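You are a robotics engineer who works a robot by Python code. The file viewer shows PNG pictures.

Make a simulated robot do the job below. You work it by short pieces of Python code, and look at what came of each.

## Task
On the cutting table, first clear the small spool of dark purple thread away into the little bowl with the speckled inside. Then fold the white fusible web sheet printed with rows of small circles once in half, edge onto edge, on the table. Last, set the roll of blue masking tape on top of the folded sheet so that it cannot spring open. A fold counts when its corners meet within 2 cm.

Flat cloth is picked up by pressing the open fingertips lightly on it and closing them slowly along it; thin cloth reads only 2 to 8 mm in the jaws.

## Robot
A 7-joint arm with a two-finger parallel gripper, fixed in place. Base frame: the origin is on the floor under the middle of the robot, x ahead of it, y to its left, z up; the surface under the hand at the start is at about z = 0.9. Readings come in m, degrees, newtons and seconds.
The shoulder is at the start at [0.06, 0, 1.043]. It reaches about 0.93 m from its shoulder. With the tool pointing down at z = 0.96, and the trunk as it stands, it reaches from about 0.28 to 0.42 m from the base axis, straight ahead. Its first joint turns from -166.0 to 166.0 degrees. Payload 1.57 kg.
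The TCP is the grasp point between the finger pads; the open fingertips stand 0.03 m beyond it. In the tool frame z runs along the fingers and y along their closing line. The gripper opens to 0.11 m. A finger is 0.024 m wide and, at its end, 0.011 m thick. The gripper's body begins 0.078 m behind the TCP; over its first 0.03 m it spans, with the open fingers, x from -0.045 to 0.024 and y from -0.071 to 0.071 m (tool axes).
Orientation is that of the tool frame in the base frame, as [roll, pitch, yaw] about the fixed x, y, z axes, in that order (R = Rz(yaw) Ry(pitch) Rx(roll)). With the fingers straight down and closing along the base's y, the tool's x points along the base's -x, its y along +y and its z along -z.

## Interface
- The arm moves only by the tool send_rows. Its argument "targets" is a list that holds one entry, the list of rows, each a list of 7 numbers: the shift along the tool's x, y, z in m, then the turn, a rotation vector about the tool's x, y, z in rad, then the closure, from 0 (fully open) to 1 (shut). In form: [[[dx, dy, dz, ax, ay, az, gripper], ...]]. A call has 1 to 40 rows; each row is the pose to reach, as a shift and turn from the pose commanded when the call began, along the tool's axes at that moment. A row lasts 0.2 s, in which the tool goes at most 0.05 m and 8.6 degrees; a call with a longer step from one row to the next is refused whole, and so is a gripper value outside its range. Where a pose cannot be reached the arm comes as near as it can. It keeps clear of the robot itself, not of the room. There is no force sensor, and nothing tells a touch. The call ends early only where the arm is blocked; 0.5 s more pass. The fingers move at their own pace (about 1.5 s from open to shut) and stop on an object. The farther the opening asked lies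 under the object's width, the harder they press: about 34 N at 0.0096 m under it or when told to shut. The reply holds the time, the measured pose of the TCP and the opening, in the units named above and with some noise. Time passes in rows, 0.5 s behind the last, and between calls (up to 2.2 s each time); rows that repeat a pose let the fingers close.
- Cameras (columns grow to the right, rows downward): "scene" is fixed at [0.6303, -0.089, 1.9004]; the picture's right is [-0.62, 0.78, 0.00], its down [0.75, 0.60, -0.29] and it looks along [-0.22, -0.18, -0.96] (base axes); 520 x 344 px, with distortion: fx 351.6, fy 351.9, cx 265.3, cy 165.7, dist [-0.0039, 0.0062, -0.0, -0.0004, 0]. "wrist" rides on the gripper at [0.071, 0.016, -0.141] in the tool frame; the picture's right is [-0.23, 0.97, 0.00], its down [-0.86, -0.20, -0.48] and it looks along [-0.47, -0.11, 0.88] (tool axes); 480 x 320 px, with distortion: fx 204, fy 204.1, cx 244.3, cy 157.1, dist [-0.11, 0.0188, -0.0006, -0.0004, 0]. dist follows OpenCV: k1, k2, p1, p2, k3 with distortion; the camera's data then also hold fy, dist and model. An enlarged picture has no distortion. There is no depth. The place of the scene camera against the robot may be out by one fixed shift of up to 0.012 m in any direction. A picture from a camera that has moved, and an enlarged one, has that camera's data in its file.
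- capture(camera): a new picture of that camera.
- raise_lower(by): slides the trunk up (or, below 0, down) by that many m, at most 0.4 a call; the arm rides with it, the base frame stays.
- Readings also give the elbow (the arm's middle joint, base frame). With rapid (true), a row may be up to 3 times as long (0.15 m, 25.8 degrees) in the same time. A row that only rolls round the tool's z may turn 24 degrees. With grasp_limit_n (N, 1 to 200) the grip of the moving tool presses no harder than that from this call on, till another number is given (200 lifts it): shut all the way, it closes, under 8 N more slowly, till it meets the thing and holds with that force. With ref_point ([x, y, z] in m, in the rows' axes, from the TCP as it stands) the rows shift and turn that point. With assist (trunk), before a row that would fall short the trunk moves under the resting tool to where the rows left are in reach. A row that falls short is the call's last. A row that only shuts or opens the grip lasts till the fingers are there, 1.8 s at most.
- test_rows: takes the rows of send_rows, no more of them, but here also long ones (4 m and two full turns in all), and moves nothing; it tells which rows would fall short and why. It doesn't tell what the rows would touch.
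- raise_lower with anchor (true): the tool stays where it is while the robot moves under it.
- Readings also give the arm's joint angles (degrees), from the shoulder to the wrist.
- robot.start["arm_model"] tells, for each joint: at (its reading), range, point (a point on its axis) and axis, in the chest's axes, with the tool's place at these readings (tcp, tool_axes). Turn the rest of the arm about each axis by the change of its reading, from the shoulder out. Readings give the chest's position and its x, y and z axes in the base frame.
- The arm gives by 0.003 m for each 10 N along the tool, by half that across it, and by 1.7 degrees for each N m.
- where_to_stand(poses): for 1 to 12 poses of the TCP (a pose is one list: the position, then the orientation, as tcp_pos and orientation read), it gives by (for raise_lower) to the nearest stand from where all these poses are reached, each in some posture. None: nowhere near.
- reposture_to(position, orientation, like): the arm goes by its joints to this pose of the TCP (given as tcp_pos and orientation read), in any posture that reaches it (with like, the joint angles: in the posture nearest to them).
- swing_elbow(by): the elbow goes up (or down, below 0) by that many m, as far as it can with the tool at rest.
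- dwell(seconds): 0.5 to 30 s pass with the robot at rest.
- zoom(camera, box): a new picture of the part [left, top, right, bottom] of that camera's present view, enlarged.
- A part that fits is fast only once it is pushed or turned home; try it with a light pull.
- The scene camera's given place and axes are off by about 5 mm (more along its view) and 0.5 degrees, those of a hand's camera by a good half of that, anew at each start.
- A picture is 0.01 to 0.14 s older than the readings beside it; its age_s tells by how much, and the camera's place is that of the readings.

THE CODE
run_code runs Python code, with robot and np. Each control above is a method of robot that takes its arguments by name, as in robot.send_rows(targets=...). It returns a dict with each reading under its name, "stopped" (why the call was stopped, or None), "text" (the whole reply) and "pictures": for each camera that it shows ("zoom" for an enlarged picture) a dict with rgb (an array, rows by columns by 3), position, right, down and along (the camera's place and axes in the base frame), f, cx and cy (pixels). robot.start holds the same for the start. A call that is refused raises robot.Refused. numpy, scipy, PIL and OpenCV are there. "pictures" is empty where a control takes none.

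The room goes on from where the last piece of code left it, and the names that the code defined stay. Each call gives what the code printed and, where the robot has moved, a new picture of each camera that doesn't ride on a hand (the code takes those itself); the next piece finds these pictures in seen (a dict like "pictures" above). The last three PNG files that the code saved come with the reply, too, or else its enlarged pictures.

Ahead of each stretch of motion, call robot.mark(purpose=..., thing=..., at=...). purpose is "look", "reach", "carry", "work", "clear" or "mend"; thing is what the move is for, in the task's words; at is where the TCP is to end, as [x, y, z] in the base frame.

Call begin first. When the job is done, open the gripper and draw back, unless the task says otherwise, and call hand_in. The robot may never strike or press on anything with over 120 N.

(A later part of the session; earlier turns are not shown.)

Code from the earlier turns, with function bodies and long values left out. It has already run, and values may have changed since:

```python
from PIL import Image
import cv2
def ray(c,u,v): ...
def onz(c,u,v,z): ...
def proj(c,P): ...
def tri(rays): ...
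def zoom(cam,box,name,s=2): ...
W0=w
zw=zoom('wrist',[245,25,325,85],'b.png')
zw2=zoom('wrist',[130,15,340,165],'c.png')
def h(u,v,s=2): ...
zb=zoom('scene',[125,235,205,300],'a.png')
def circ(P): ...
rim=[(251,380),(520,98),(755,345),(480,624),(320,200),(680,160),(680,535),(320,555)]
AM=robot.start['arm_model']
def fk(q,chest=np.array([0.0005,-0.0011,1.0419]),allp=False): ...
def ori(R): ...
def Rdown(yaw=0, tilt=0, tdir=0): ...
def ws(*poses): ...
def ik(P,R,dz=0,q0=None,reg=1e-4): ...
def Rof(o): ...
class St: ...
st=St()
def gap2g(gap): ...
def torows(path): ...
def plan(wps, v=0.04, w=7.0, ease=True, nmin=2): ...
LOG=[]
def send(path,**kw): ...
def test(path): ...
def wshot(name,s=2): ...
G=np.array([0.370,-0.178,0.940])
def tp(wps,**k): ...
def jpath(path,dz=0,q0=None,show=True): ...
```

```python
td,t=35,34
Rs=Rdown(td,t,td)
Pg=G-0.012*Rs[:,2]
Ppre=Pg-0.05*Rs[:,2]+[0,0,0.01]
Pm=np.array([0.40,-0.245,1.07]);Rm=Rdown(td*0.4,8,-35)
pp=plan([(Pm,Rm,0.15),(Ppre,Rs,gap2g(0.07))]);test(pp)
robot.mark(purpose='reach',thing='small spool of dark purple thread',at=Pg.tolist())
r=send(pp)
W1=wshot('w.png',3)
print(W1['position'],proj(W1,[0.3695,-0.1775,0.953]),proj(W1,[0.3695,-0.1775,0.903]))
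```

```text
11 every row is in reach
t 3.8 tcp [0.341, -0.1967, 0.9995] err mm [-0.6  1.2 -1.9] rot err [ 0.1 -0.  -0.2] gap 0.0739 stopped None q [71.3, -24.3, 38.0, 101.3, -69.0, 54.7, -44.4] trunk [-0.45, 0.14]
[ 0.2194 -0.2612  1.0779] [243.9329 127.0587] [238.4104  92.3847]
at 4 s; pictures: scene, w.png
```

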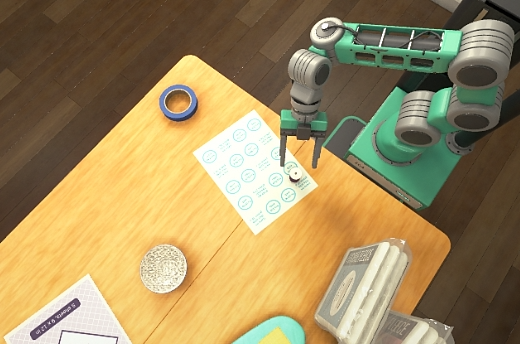

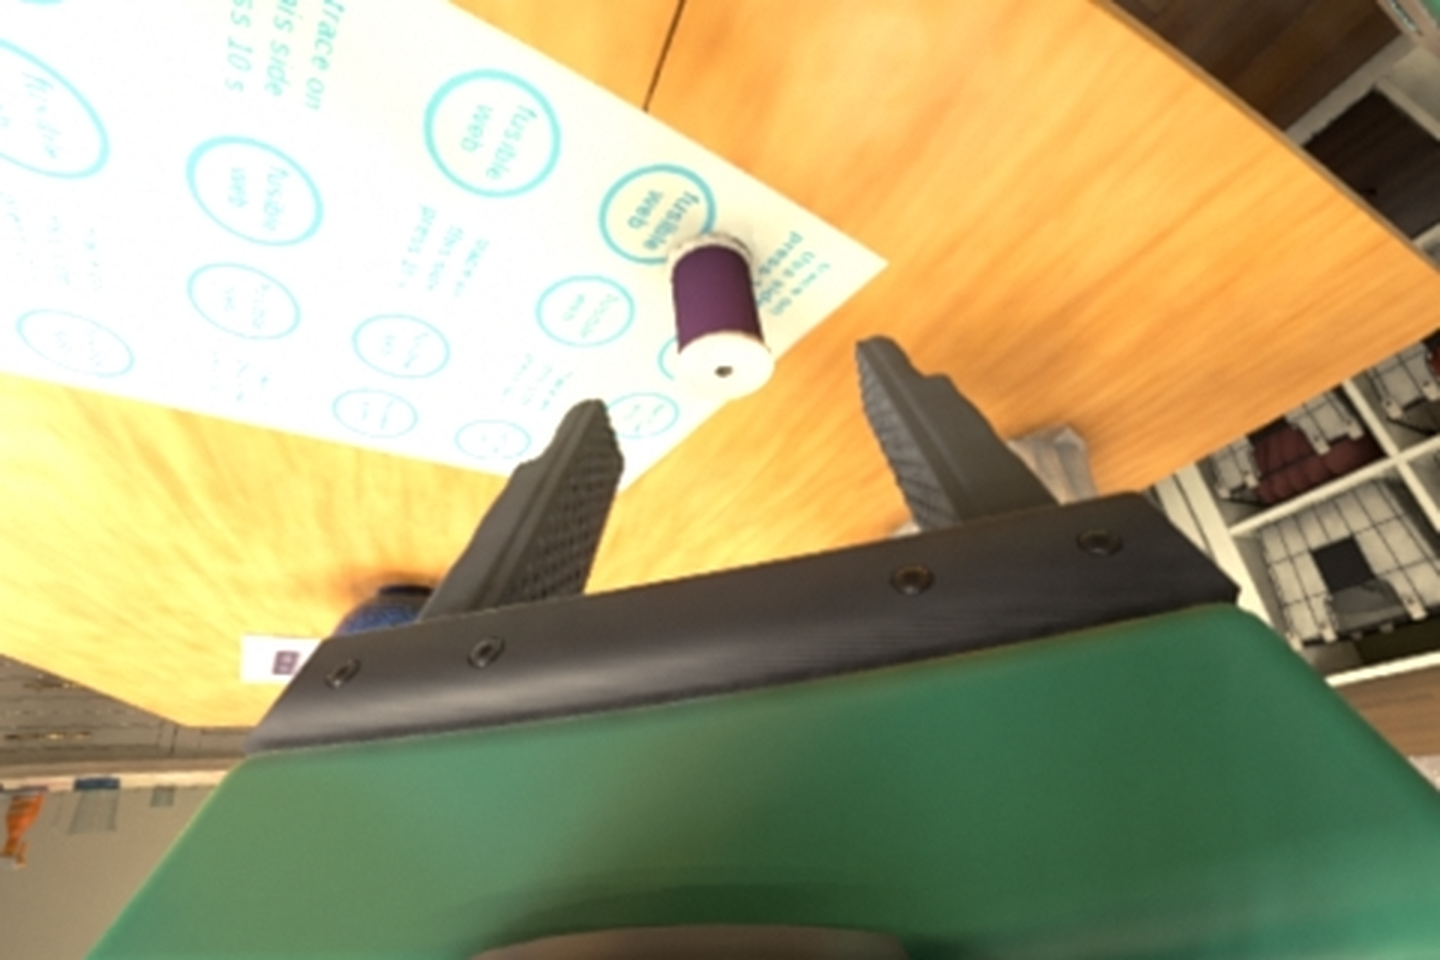

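```python
z1=zoom('wrist',[190,45,310,145],'a.png')
z2=zoom('scene',[180,100,340,245],'b.png')
z3=zoom('scene',[265,125,335,185],'c.png')
print(z1['position'],W1['position'])
```

```text
[ 0.2194 -0.2612  1.0779] [ 0.2194 -0.2612  1.0779]
at 4 s; pictures: a.png, b.png, c.png
```

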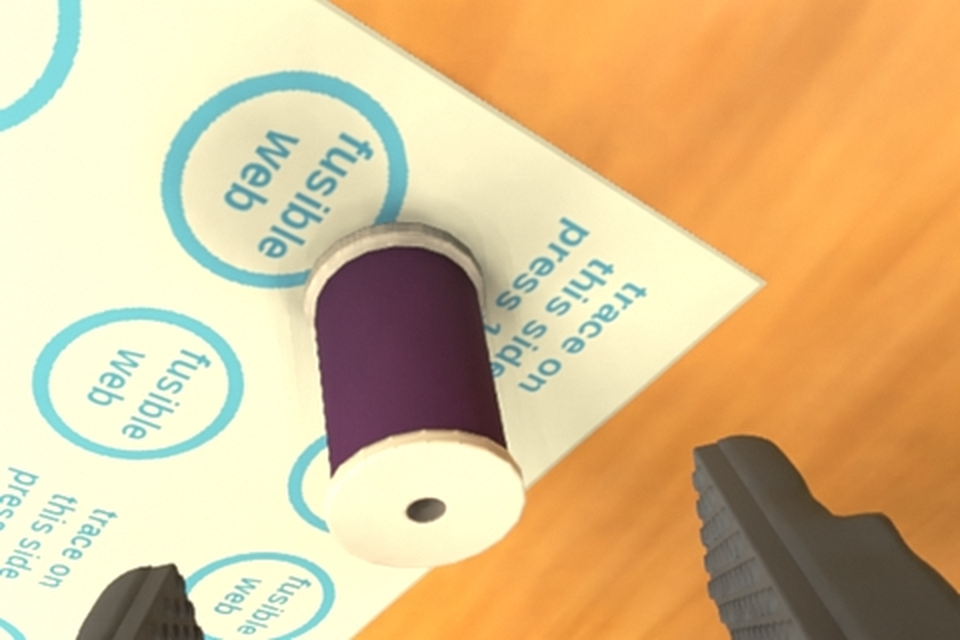

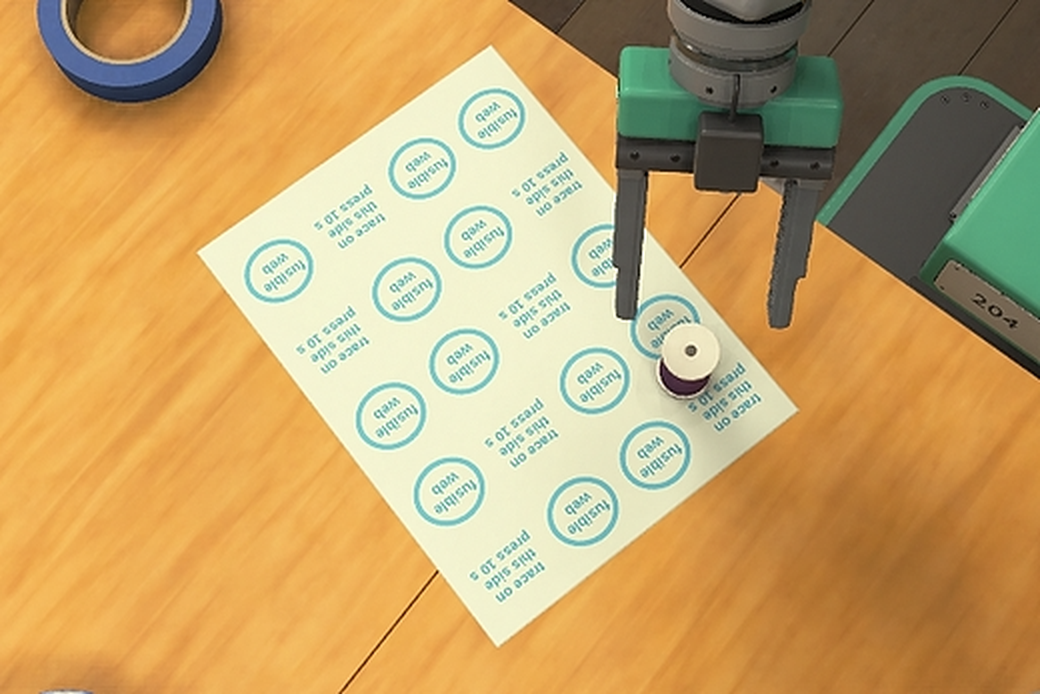

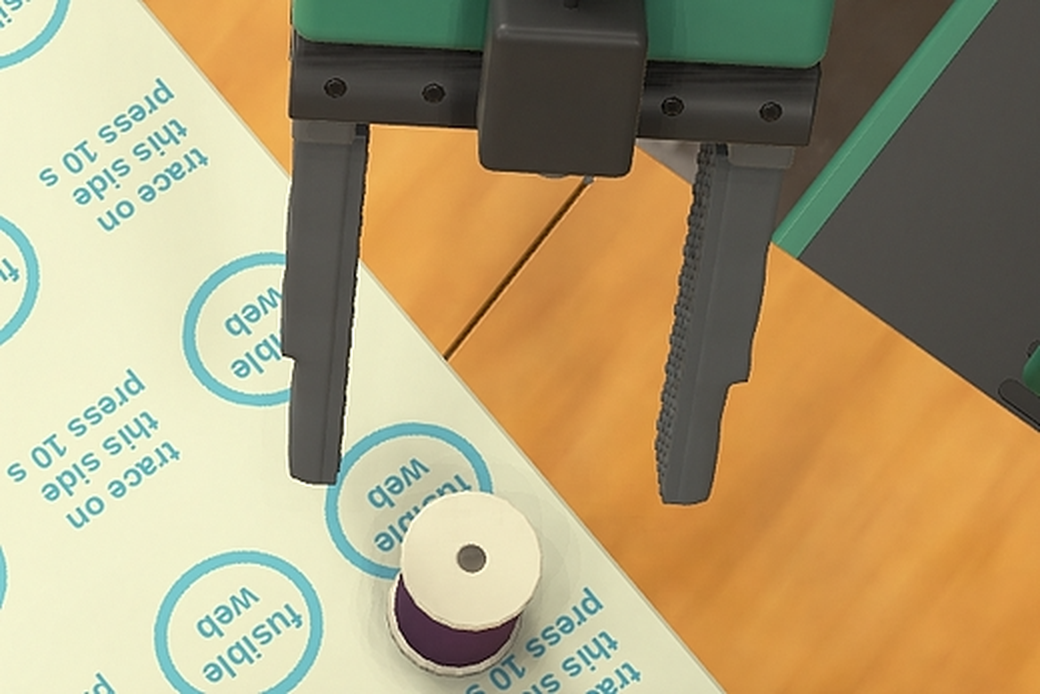

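```python
print('spool top',tri([ray(z1,*h(426,509)),ray(zw,*h(432,377))]))
print('A',tri([ray(z1,*h(766,283)),ray(zw,*h(737,130))]))
print('circle',tri([ray(z1,*h(139,383)),ray(zw2,*h(588,307))]))
print('B',tri([ray(W1,*h(622,492,3)),ray(zw2,*h(727,570))]))
# fingertips in scene
r=LOG[-1];P=np.array(r['tcp_pos']);R=Rof(r['orientation'])
for sy,q in ((-1,(313,480)),(1,(685,499))):
    T=P+R@np.array([0,sy*(0.0739/2+0.005),0.03]);print(T,proj(z3,T)*2,onz(z3,*h(*q),T[2])-T)
print([onz(z2,*h(*q),0.902) for q in [(798,409),(498,647),(197,252),(491,45)]])
```

```text
spool top (array([ 0.3703, -0.178 ,  0.9479]), [np.float64(0.0011841999324546514), np.float64(0.001184199932454618)])
A (array([ 0.3459, -0.1075,  0.8964]), [np.float64(0.0011102293496900305), np.float64(0.0011102293496900561)])
circle (array([ 0.407 , -0.2178,  0.8963]), [np.float64(0.001712562561366236), np.float64(0.0017125625613662518)])
B (array([ 0.5735, -0.1614,  0.8913]), [np.float64(0.0012135110754535896), np.float64(0.0012135110754534918)])
[ 0.3787 -0.2215  0.9746] [338.7809 455.1047] [ 0.0087 -0.0012  0.    ]
[ 0.3309 -0.1526  0.9747] [691.8012 476.4234] [0.0055 0.0019 0.    ]
[array([ 0.3487, -0.1159,  0.902 ]), array([ 0.5734, -0.1695,  0.902 ]), array([ 0.5007, -0.4701,  0.902 ]), array([ 0.2759, -0.415 ,  0.902 ])]
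at 4 s; pictures: none, as the robot has not moved
```

```python
G=np.array([0.370,-0.178,0.938]);Pg=G-0.012*Rs[:,2]
robot.mark(purpose='reach',thing='small spool of dark purple thread',at=Pg.tolist())
pp=plan([(Pg,Rs,gap2g(0.06))],v=0.025)+[(Pg,Rs,1.0)]
r=send(pp,grasp_limit_n=15)
W2=wshot('w.png',2)
z3=zoom('scene',[265,135,335,195],'c.png')
```

```text
t 7.1 tcp [0.3647, -0.1823, 0.949] err mm [ 0.2 -0.5  1.1] rot err [-0.2  0.1 -0.1] gap 0.0331 stopped None q [64.7, -26.7, 44.4, 104.0, -56.8, 49.1, -52.4] trunk [-0.424, 0.166]
at 7 s; pictures: scene, w.png, c.png
```

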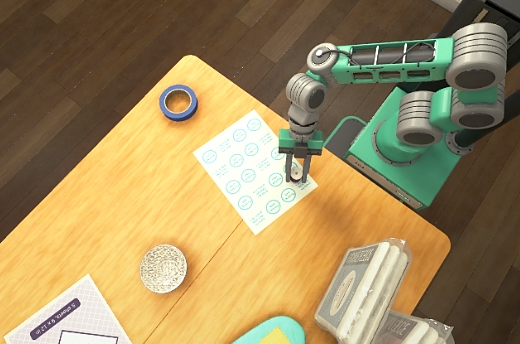

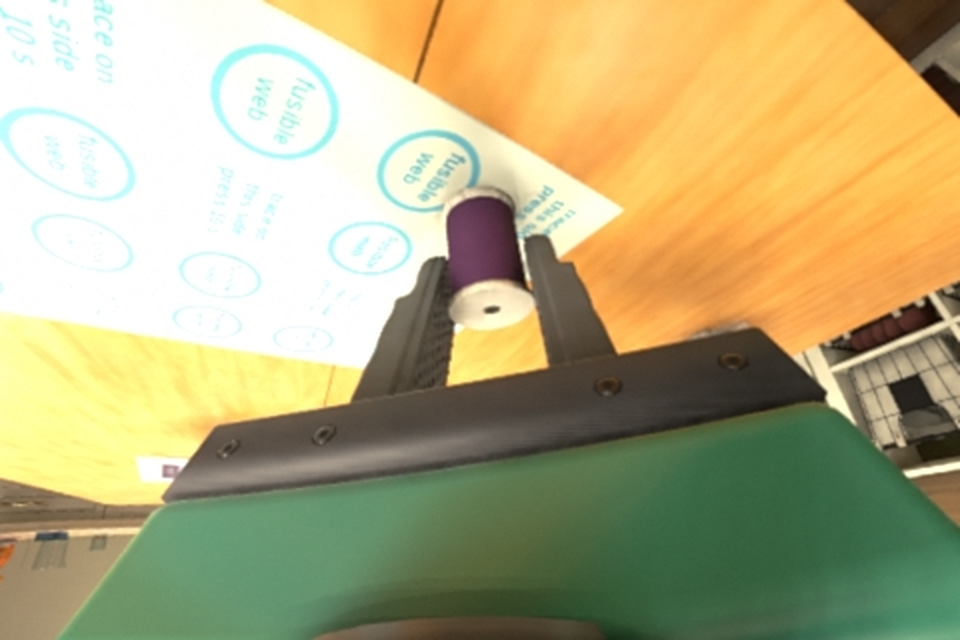

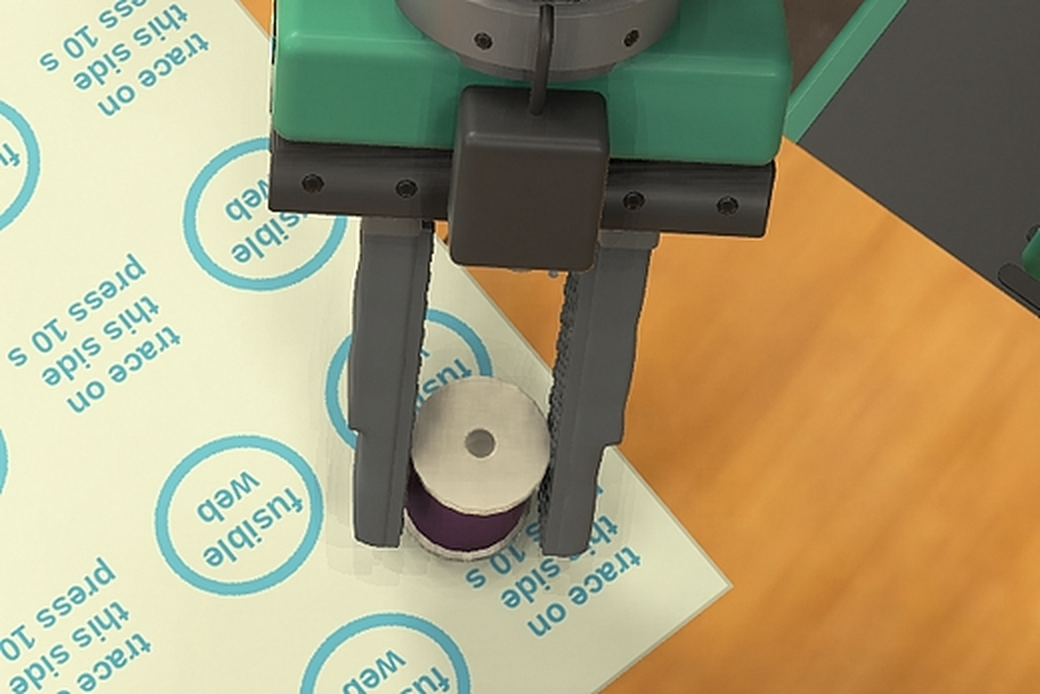

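```python
Rb=Rdown(-22,34,-22)
Gb=np.array([0.785,-0.295,0.938+0.007]);Pb=Gb-0.012*Rb[:,2]
robot.mark(purpose='carry',thing='small spool of dark purple thread',at=Pb.tolist())
r=robot.raise_lower(by=0.125);print(r['text']);LOG.append(r)
st.P=st.P+[0,0,0.125]
print(np.array(r['tcp_pos'])-st.P)
Pov=Pb+[-0.015,0.006,0.075]
pp=plan([(Pov,Rb,1.0)]);test(pp+plan([(Pov,Rb,1.0)])[-1:]+[((Pov+Pb)/2,Rb,1),(Pb,Rb,1)])
W3=wshot('w.png',3)
```

```text
clock: 9.8
tcp_pos: [0.3648, -0.1831, 1.0714]
orientation: [-180.0, 33.8, -145.0]
finger_gap: 0.0119
joint angles: [64.8, -26.3, 43.9, 104.1, -56.9, 49.1, -52.4]
elbow: [0.0663, -0.0126, 1.4199]
trunk travel left (down, up): [-0.549, 0.041]
chest position: [-0.0001, 0.0001, 1.1406]
chest axes: [[1.0, 0.0, 0.0], [0.0, 1.0, 0.0], [0.0, 0.0, 1.0]]
[ 0.0003 -0.0013 -0.0015]
16 every row is in reach
at 10 s; pictures: scene, w.png
```

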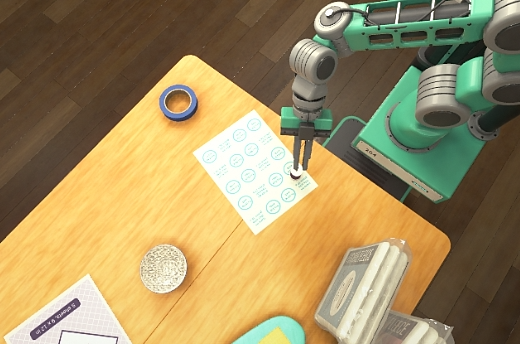

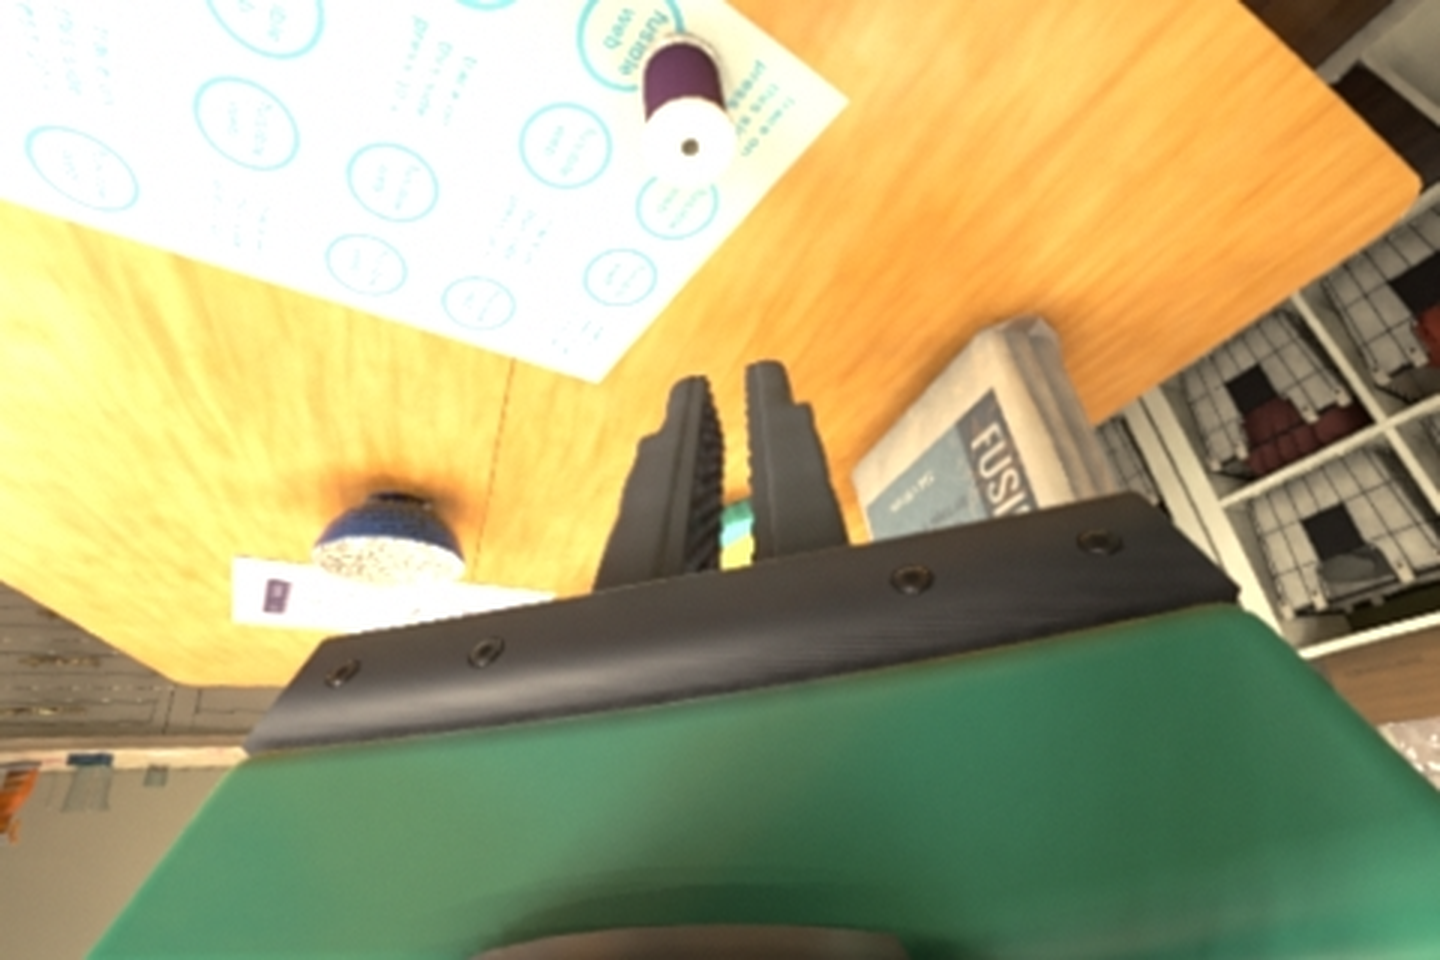

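```python
z4=zoom('scene',[265,135,335,195],'a.png')
z5=zoom('wrist',[170,0,300,100],'b.png')
z6=zoom('wrist',[190,105,300,195],'c.png')
for r in LOG[-2:]: print(r['text'])
```

```text
clock: 7.1
tcp_pos: [0.3647, -0.1823, 0.949]
orientation: [-179.9, 33.8, -145.0]
finger_gap: 0.0331
joint angles: [64.7, -26.7, 44.4, 104.0, -56.8, 49.1, -52.4]
elbow: [0.065, -0.0107, 1.2972]
joints allow a turn about the tool's z of: [230.0, -130.0]
trunk travel left (down, up): [-0.424, 0.166]
chest position: [0.0008, 0.0003, 1.0173]
chest axes: [[1.0, 0.0, 0.0], [0.0, 1.0, 0.0], [0.0, 0.0, 1.0]]
clock: 9.8
tcp_pos: [0.3648, -0.1831, 1.0714]
orientation: [-180.0, 33.8, -145.0]
finger_gap: 0.0119
joint angles: [64.8, -26.3, 43.9, 104.1, -56.9, 49.1, -52.4]
elbow: [0.0663, -0.0126, 1.4199]
trunk travel left (down, up): [-0.549, 0.041]
chest position: [-0.0001, 0.0001, 1.1406]
chest axes: [[1.0, 0.0, 0.0], [0.0, 1.0, 0.0], [0.0, 0.0, 1.0]]
at 10 s; pictures: a.png, b.png, c.png
```

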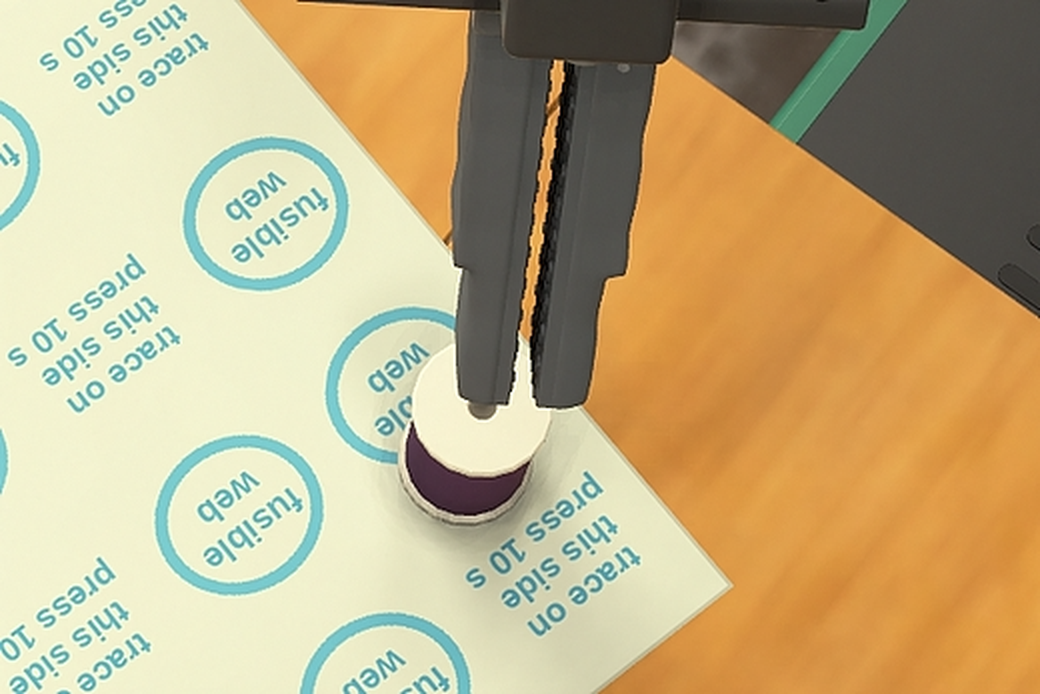

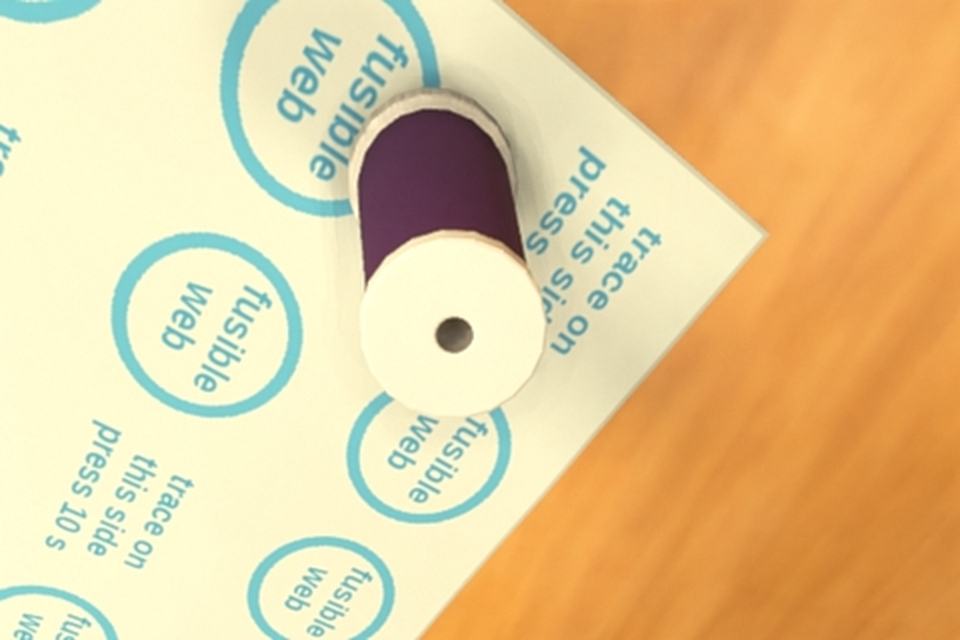

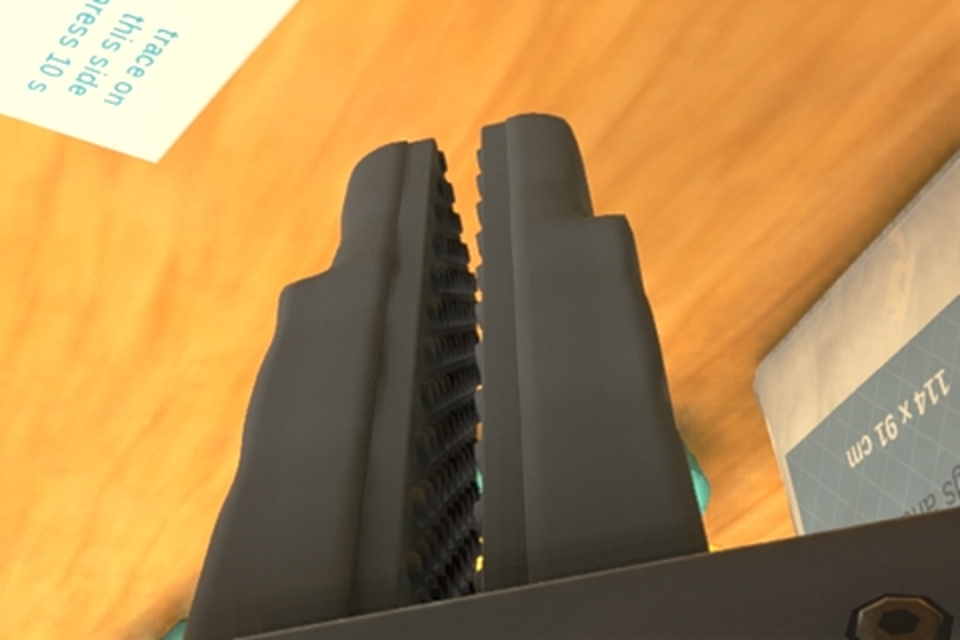

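```python
print('spool top now',tri([ray(z5,*h(454,334)),ray(z4,*h(482,405))]))
for z in (0.946,0.95,0.954): print(z,onz(z5,*h(454,334),z),onz(z4,*h(482,405),z))
print('A',tri([ray(z5,*h(769,235)),ray(zw,*h(737,130)),ray(z1,*h(766,283))]))
# rectify the inner pad faces from the first wrist picture (gap 0.11), tool frame
P0=np.array(robot.start['tcp_pos']);R0=Rof(robot.start['orientation'])
ims=[]
for sy in (-1,1):
    xs=np.arange(-0.03,0.03,0.00015);zs_=np.arange(0.045,-0.05,-0.00015)
    X,Z=np.meshgrid(xs,zs_);Pt=np.stack([X,np.full_like(X,sy*0.055),Z],-1).reshape(-1,3)
    Q=(Pt@R0.T+P0)-W0['position'];Xc=np.c_[Q@W0['right'],Q@W0['down'],Q@W0['along']]
    K=np.array([[W0['f'],0,W0['cx']],[0,W0['fy'],W0['cy']],[0,0,1.]])
    uv=cv2.projectPoints(Xc,np.zeros(3),np.zeros(3),K,W0['dist'])[0].reshape(X.shape+(2,)).astype(np.float32)
    im=cv2.remap(W0['rgb'],uv[...,0],uv[...,1],cv2.INTER_CUBIC)
    im=(255*(im/255.)**0.6).astype(np.uint8).copy()
    for x in (-0.012,0,0.012): cv2.line(im,(int((x+0.03)/0.00015),0),(int((x+0.03)/0.00015),im.shape[0]),(255,0,0),1)
    for z in (0.03,0): cv2.line(im,(0,int((0.045-z)/0.00015)),(im.shape[1],int((0.045-z)/0.00015)),(255,0,0),1)
    ims.append(im)
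Image.fromarray(np.hstack(ims)).save('a.png')
```

```text
spool top now (array([ 0.3613, -0.1855,  0.9466]), [np.float64(0.0029134329711805046), np.float64(0.002913432971180582)])
0.946 [ 0.3604 -0.1827  0.946 ] [ 0.3624 -0.1882  0.946 ]
0.95 [ 0.3581 -0.1839  0.95  ] [ 0.3635 -0.1878  0.95  ]
0.954 [ 0.3559 -0.1852  0.954 ] [ 0.3646 -0.1874  0.954 ]
A (array([ 0.3456, -0.108 ,  0.8958]), [np.float64(0.0014318510719525536), np.float64(0.0015486454645192412), np.float64(0.001091415383661994)])
at 10 s; pictures: a.png
```

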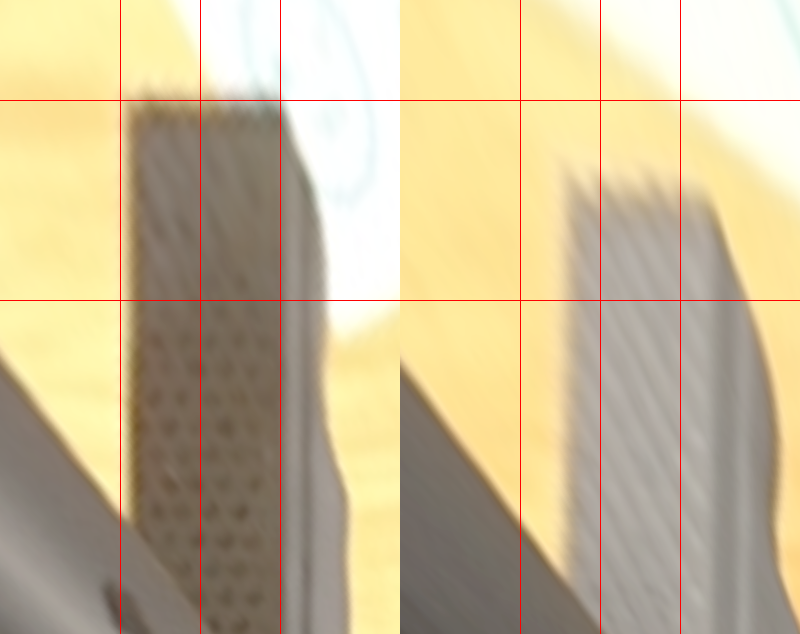

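```python
G=np.array([0.361,-0.1845,0.938]);Pg=G-0.009*Rs[:,2]
Ppre=Pg-0.04*Rs[:,2]+[0,0,0.025]
pp=plan([(Ppre,Rs,gap2g(0.065)),(Pg,Rs,gap2g(0.06))],v=0.022)
pp=[(P,R,gap2g(0.065)) for P,R,g in pp]
test(pp)
for P,R,g in pp: print(P,(P+0.03*R[:,2])[2])
```

```text
9 every row is in reach
[ 0.3612 -0.1842  1.0685] 1.0435878446066436
[ 0.354  -0.1893  1.0574] 1.0325170198090396
[ 0.3455 -0.1953  1.04  ] 1.0151638423989828
[ 0.3401 -0.1991  1.021 ] 0.9961024951122515
[ 0.3386 -0.2002  1.0009] 0.9760165606079096
[ 0.3414 -0.1982  0.981 ] 0.9561415350929223
[ 0.3479 -0.1937  0.9624] 0.9375582851279757
[ 0.354  -0.1894  0.9504] 0.9255142654122538
[ 0.3569 -0.1874  0.9455] 0.9205902109763439
at 10 s; pictures: scene
```

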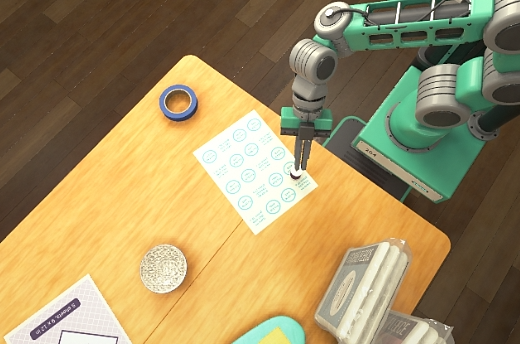

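```python
robot.mark(purpose='mend',thing='small spool of dark purple thread',at=Pg.tolist())
pp=plan([(Pg,Rs,gap2g(0.065))],v=0.018)
pp=[(P,R,gap2g(0.065)) for P,R,g in pp]+[(Pg,Rs,1.0),(Pg,Rs,1.0)]
r=send(pp,grasp_limit_n=200)
W4=wshot('w.png',2)
z3=zoom('scene',[265,135,335,195],'c.png')
z7=zoom('wrist',[190,85,300,185],'b.png')
```

```text
t 13.8 tcp [0.3566, -0.1889, 0.9448] err mm [-0.3 -1.5 -0.7] rot err [-0. -0. -0.] gap 0.0324 stopped None q [64.7, -20.1, 56.5, 104.1, -43.5, 37.0, -72.0] trunk [-0.549, 0.041]
at 14 s; pictures: scene, w.png, c.png, b.png
```

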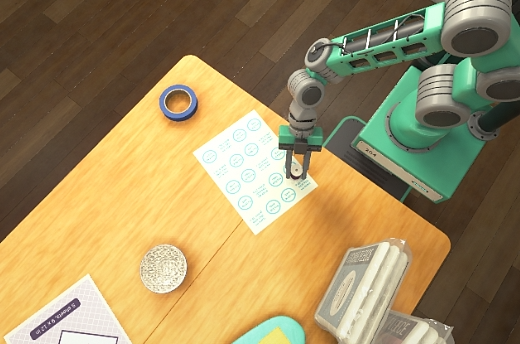

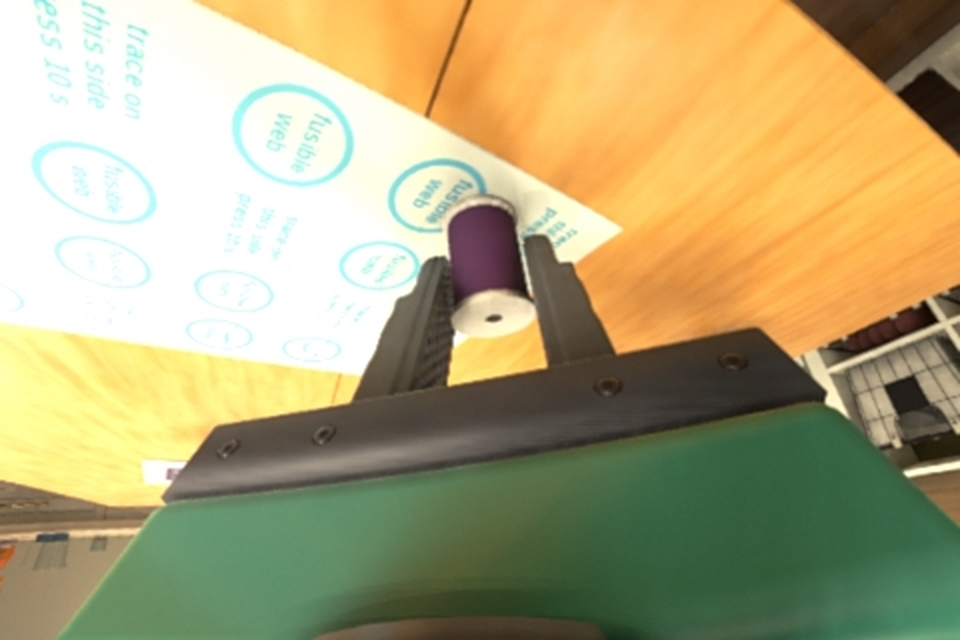

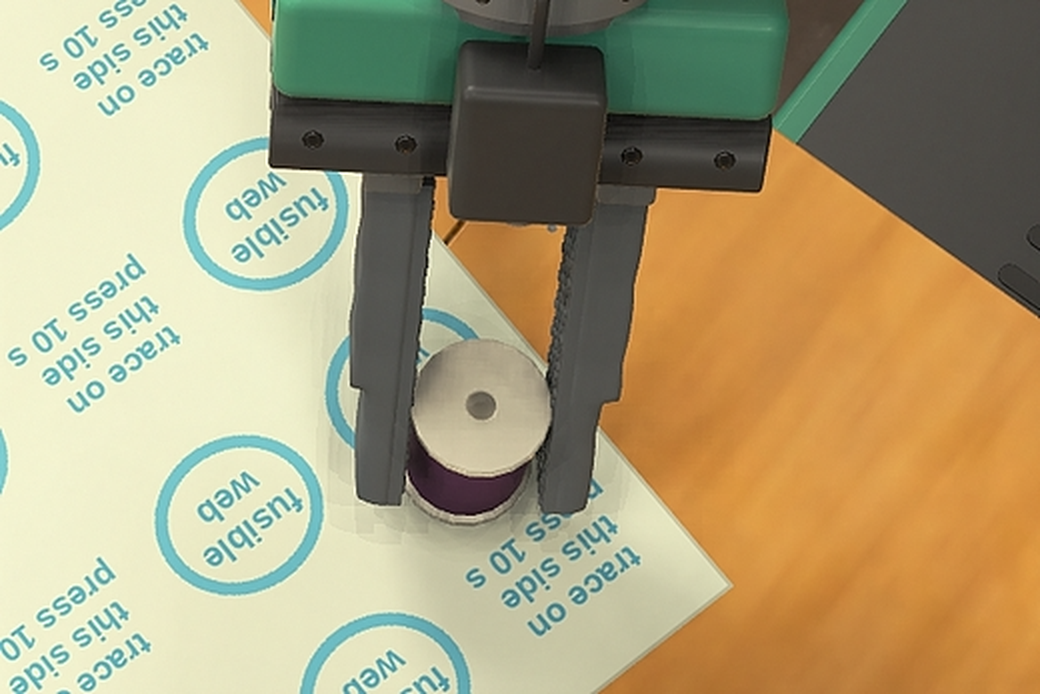

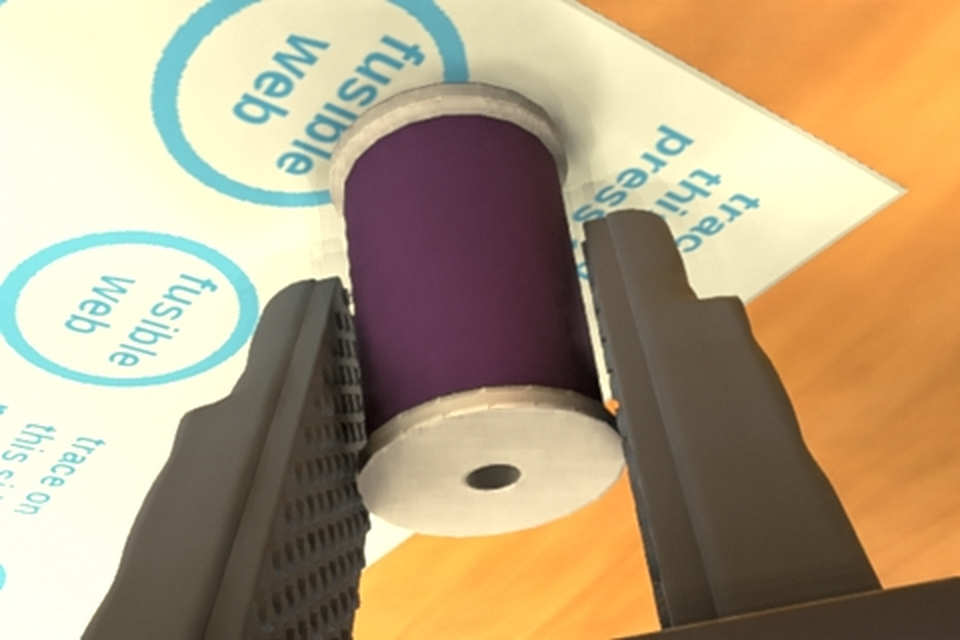

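```python
robot.mark(purpose='carry',thing='small spool of dark purple thread',at=Pb.tolist())
pp=plan([(Pg+[0.003,0,0.03],Rs,1.0)],v=0.012)
r=send(pp)
W5=wshot('w.png',2)
z8=zoom('wrist',[190,85,300,185],'b.png')
z9=robot.zoom(camera='wrist',box=[90,150,170,210])['pictures']['zoom']
```

```text
t 15.1 tcp [0.3603, -0.188, 0.9752] err mm [ 0.4 -0.6 -0.3] rot err [-0.1  0.   0. ] gap 0.0324 stopped None q [64.3, -22.2, 53.3, 104.8, -45.9, 40.0, -67.7] trunk [-0.549, 0.041]
at 15 s; pictures: scene, w.png, b.png
```

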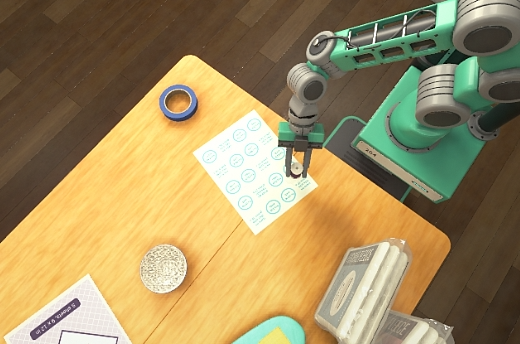

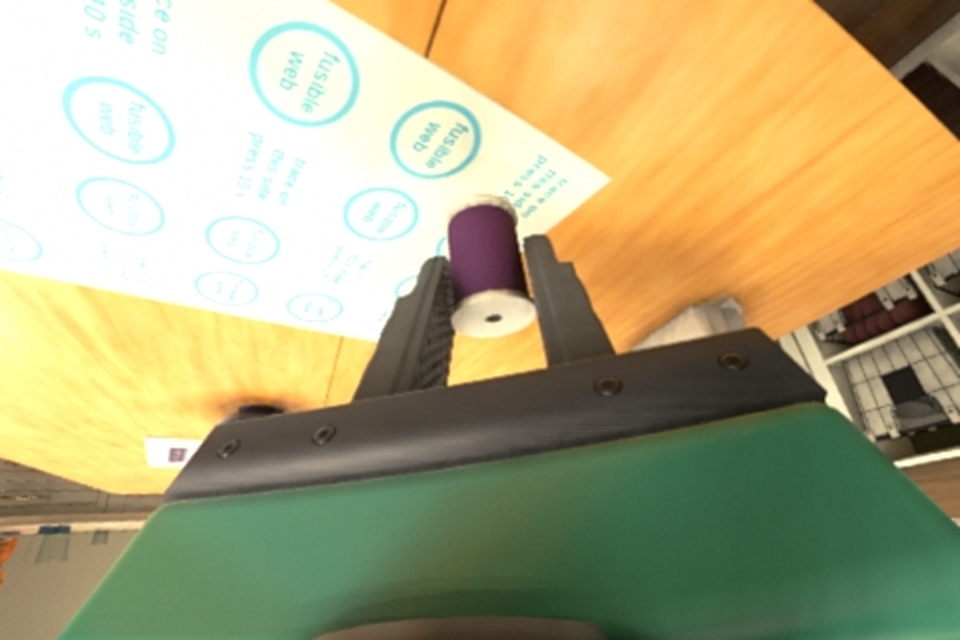

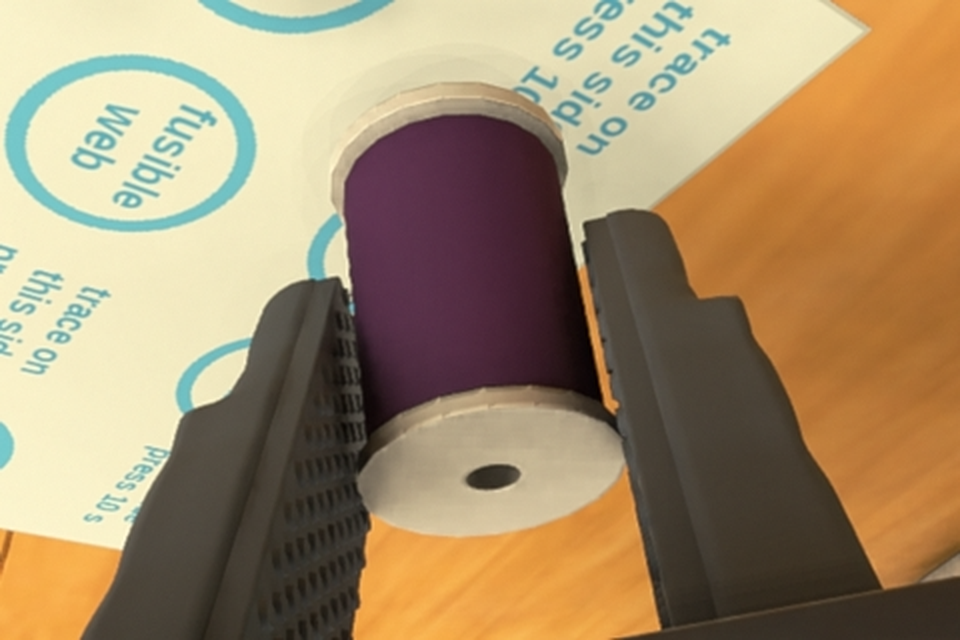

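```python
for z in (0.95,0.955,0.96,0.965):
    c,rr,_=circ([onz(zb,*h(*q),z) for q in rim])
    a=np.linspace(0,2*np.pi,60);uv=np.array([proj(W3,[c[0]-0.003+rr*np.cos(x),c[1]+0.005+rr*np.sin(x),z])*3+1 for x in a]);print(z,uv.min(0),uv.max(0))
Pov=np.array([0.768,-0.288,1.03])
pp=plan([(np.array([0.42,-0.20,1.03]),Rdown(27,34,27),1.0),(np.array([0.65,-0.26,1.05]),Rdown(-10,34,-10),1.0),(Pov,Rb,1.0)],v=0.04)
test(pp+[(Pov+[0.005,0,-0.04],Rb,1),(Pb,Rb,1)])
t_=robot.test_rows(targets=[torows(pp)])['text']
if 'every row' in t_:
    r=send(pp)
    W6=wshot('w.png',3)
    z10=zoom('scene',[115,225,215,310],'b.png')
```

```text
0.95 [312.7378 538.5468] [468.2124 590.4393]
0.955 [313.4218 544.4599] [468.8234 595.2452]
0.96 [314.1201 550.4309] [469.4445 600.0967]
0.965 [314.833  556.4604] [470.076  604.9944]
16 every row is in reach
t 18.4 tcp [0.7695, -0.2867, 1.0313] err mm [1.5 1.3 1.3] rot err [-0.1  0.   0.2] gap 0.0324 stopped None q [22.1, 41.5, 23.9, 39.3, -0.2, 41.3, -0.2] trunk [-0.549, 0.041]
at 18 s; pictures: scene, w.png, b.png
```

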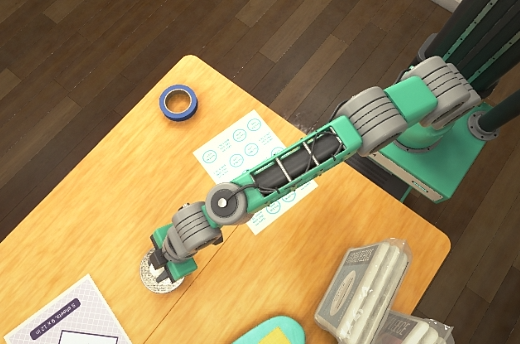

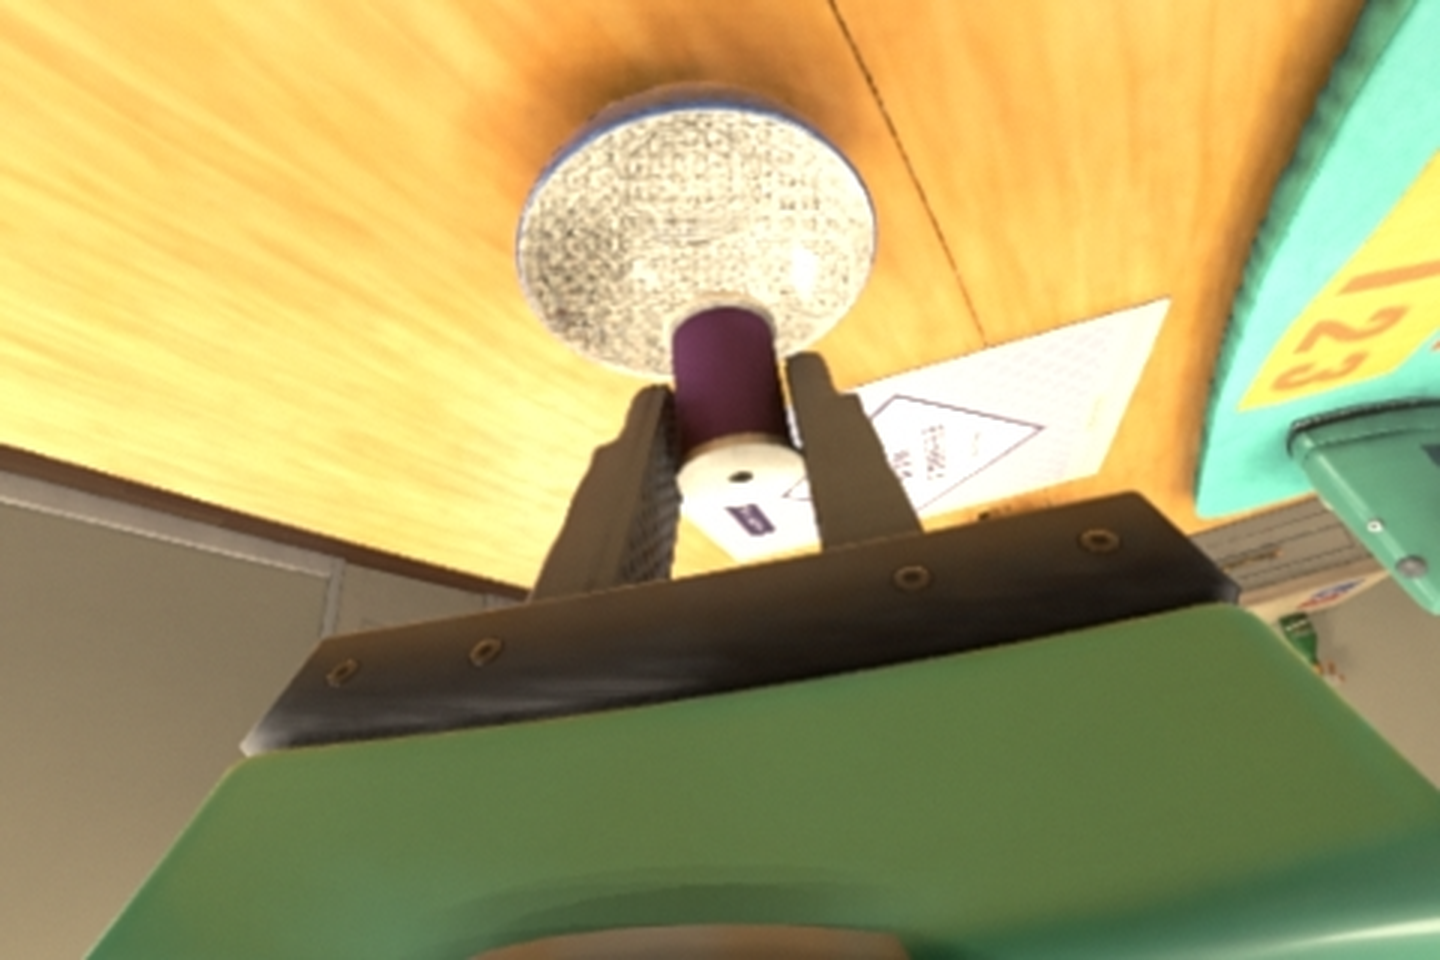

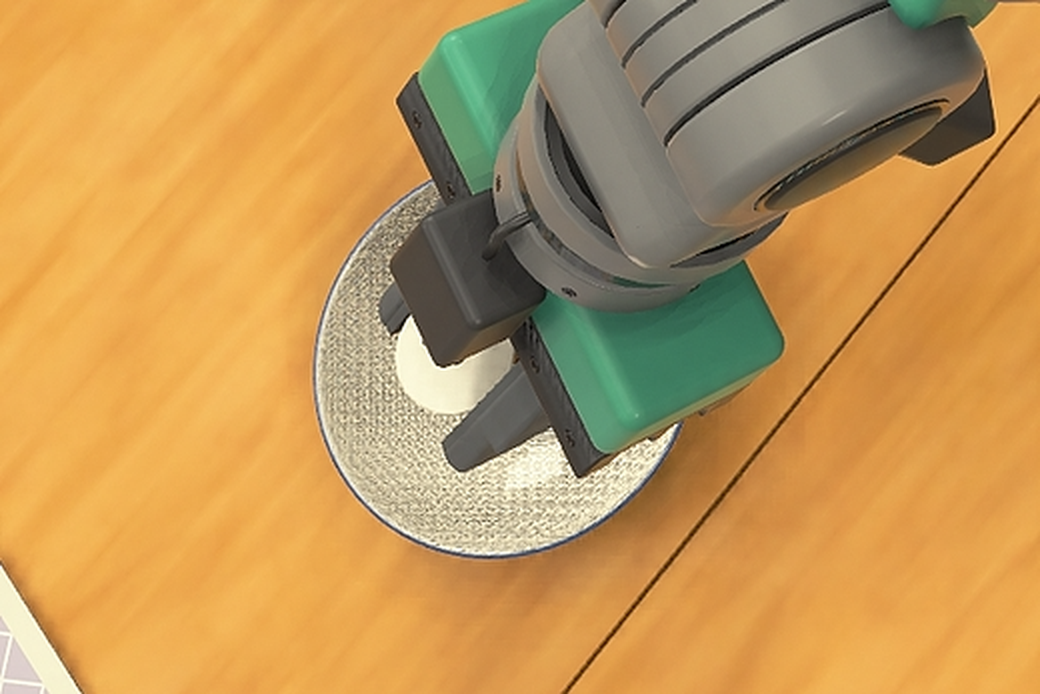

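```python
z11=zoom('wrist',[160,15,310,135],'a.png')
wr=[(516,245),(700,102),(877,235),(560,160),(830,150),(575,348),(835,327),(650,376)]
for z in (0.945,0.95,0.955,0.96): print(z,circ([onz(W6,*h(*q,3),z) for q in wr]),circ([onz(zb,*h(*q),z) for q in rim])[:2])
```

```text
0.945 (array([ 0.7844, -0.2968]), np.float64(0.06257191595253482), np.float64(0.0010482150988121034)) (array([ 0.791 , -0.3004]), np.float64(0.06150159041303056))
0.95 (array([ 0.7802, -0.2945]), np.float64(0.06065957133295916), np.float64(0.0010161791850342218)) (array([ 0.7902, -0.2993]), np.float64(0.061179727369214815))
0.955 (array([ 0.7761, -0.2921]), np.float64(0.05874722671338036), np.float64(0.0009841432712563236)) (array([ 0.7893, -0.2982]), np.float64(0.06085786432538991))
0.96 (array([ 0.7719, -0.2898]), np.float64(0.056834882093805814), np.float64(0.0009521073574784776)) (array([ 0.7885, -0.297 ]), np.float64(0.060536001281568066))
at 18 s; pictures: a.png
```

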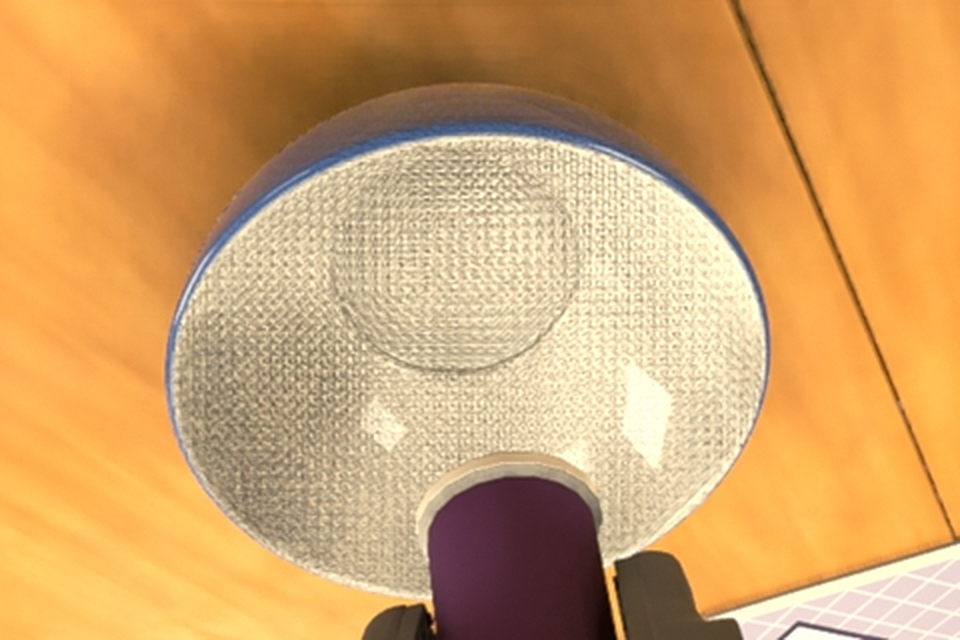

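```python
wr2=[(165,370),(490,125),(771,335),(225,235),(690,185),(245,535),(710,500),(370,593)]
wf=[(332,260),(450,372),(579,250),(365,335),(545,330),(545,185)]
for z in (0.942,0.946,0.95): print(z,circ([onz(z11,*h(*q),z) for q in wr2]))
for z in (0.90,0.903,0.906,0.91): print(z,circ([onz(z11,*h(*q),z) for q in wf]))
```

```text
0.942 (array([ 0.7881, -0.2988]), np.float64(0.06481628489283948), np.float64(0.0003696906561351983))
0.946 (array([ 0.7847, -0.2969]), np.float64(0.06326007157008354), np.float64(0.00036081452993747936))
0.95 (array([ 0.7814, -0.295 ]), np.float64(0.06170385824732328), np.float64(0.00035193840373975093))
0.9 (array([ 0.7818, -0.2956]), np.float64(0.028471738912828958), np.float64(0.00040579307979723376))
0.903 (array([ 0.7799, -0.2945]), np.float64(0.028062269992715053), np.float64(0.0003999571294644347))
0.906 (array([ 0.7779, -0.2934]), np.float64(0.027652801072570298), np.float64(0.0003941211791318451))
0.91 (array([ 0.7754, -0.292 ]), np.float64(0.027106842512416785), np.float64(0.00038633991202165034))
at 18 s; pictures: none, as the robot has not moved
```

```python
Pb=np.array([0.776,-0.295,0.948])
robot.mark(purpose='carry',thing='small spool of dark purple thread',at=Pb.tolist())
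pp=plan([(Pb+[-0.001,0,0.03],Rb,1.0),(Pb,Rb,1.0)],v=0.018)
r=send(pp)
z12=zoom('wrist',[160,45,320,185],'a.png')
```

```text
t 20.1 tcp [0.7766, -0.2959, 0.9523] err mm [ 0.6 -0.9  4.3] rot err [-0.3 -0.2  0.2] gap 0.0324 stopped None q [22.6, 49.5, 24.7, 36.7, -0.5, 34.9, -0.5] trunk [-0.549, 0.041]
at 20 s; pictures: scene, a.png
```

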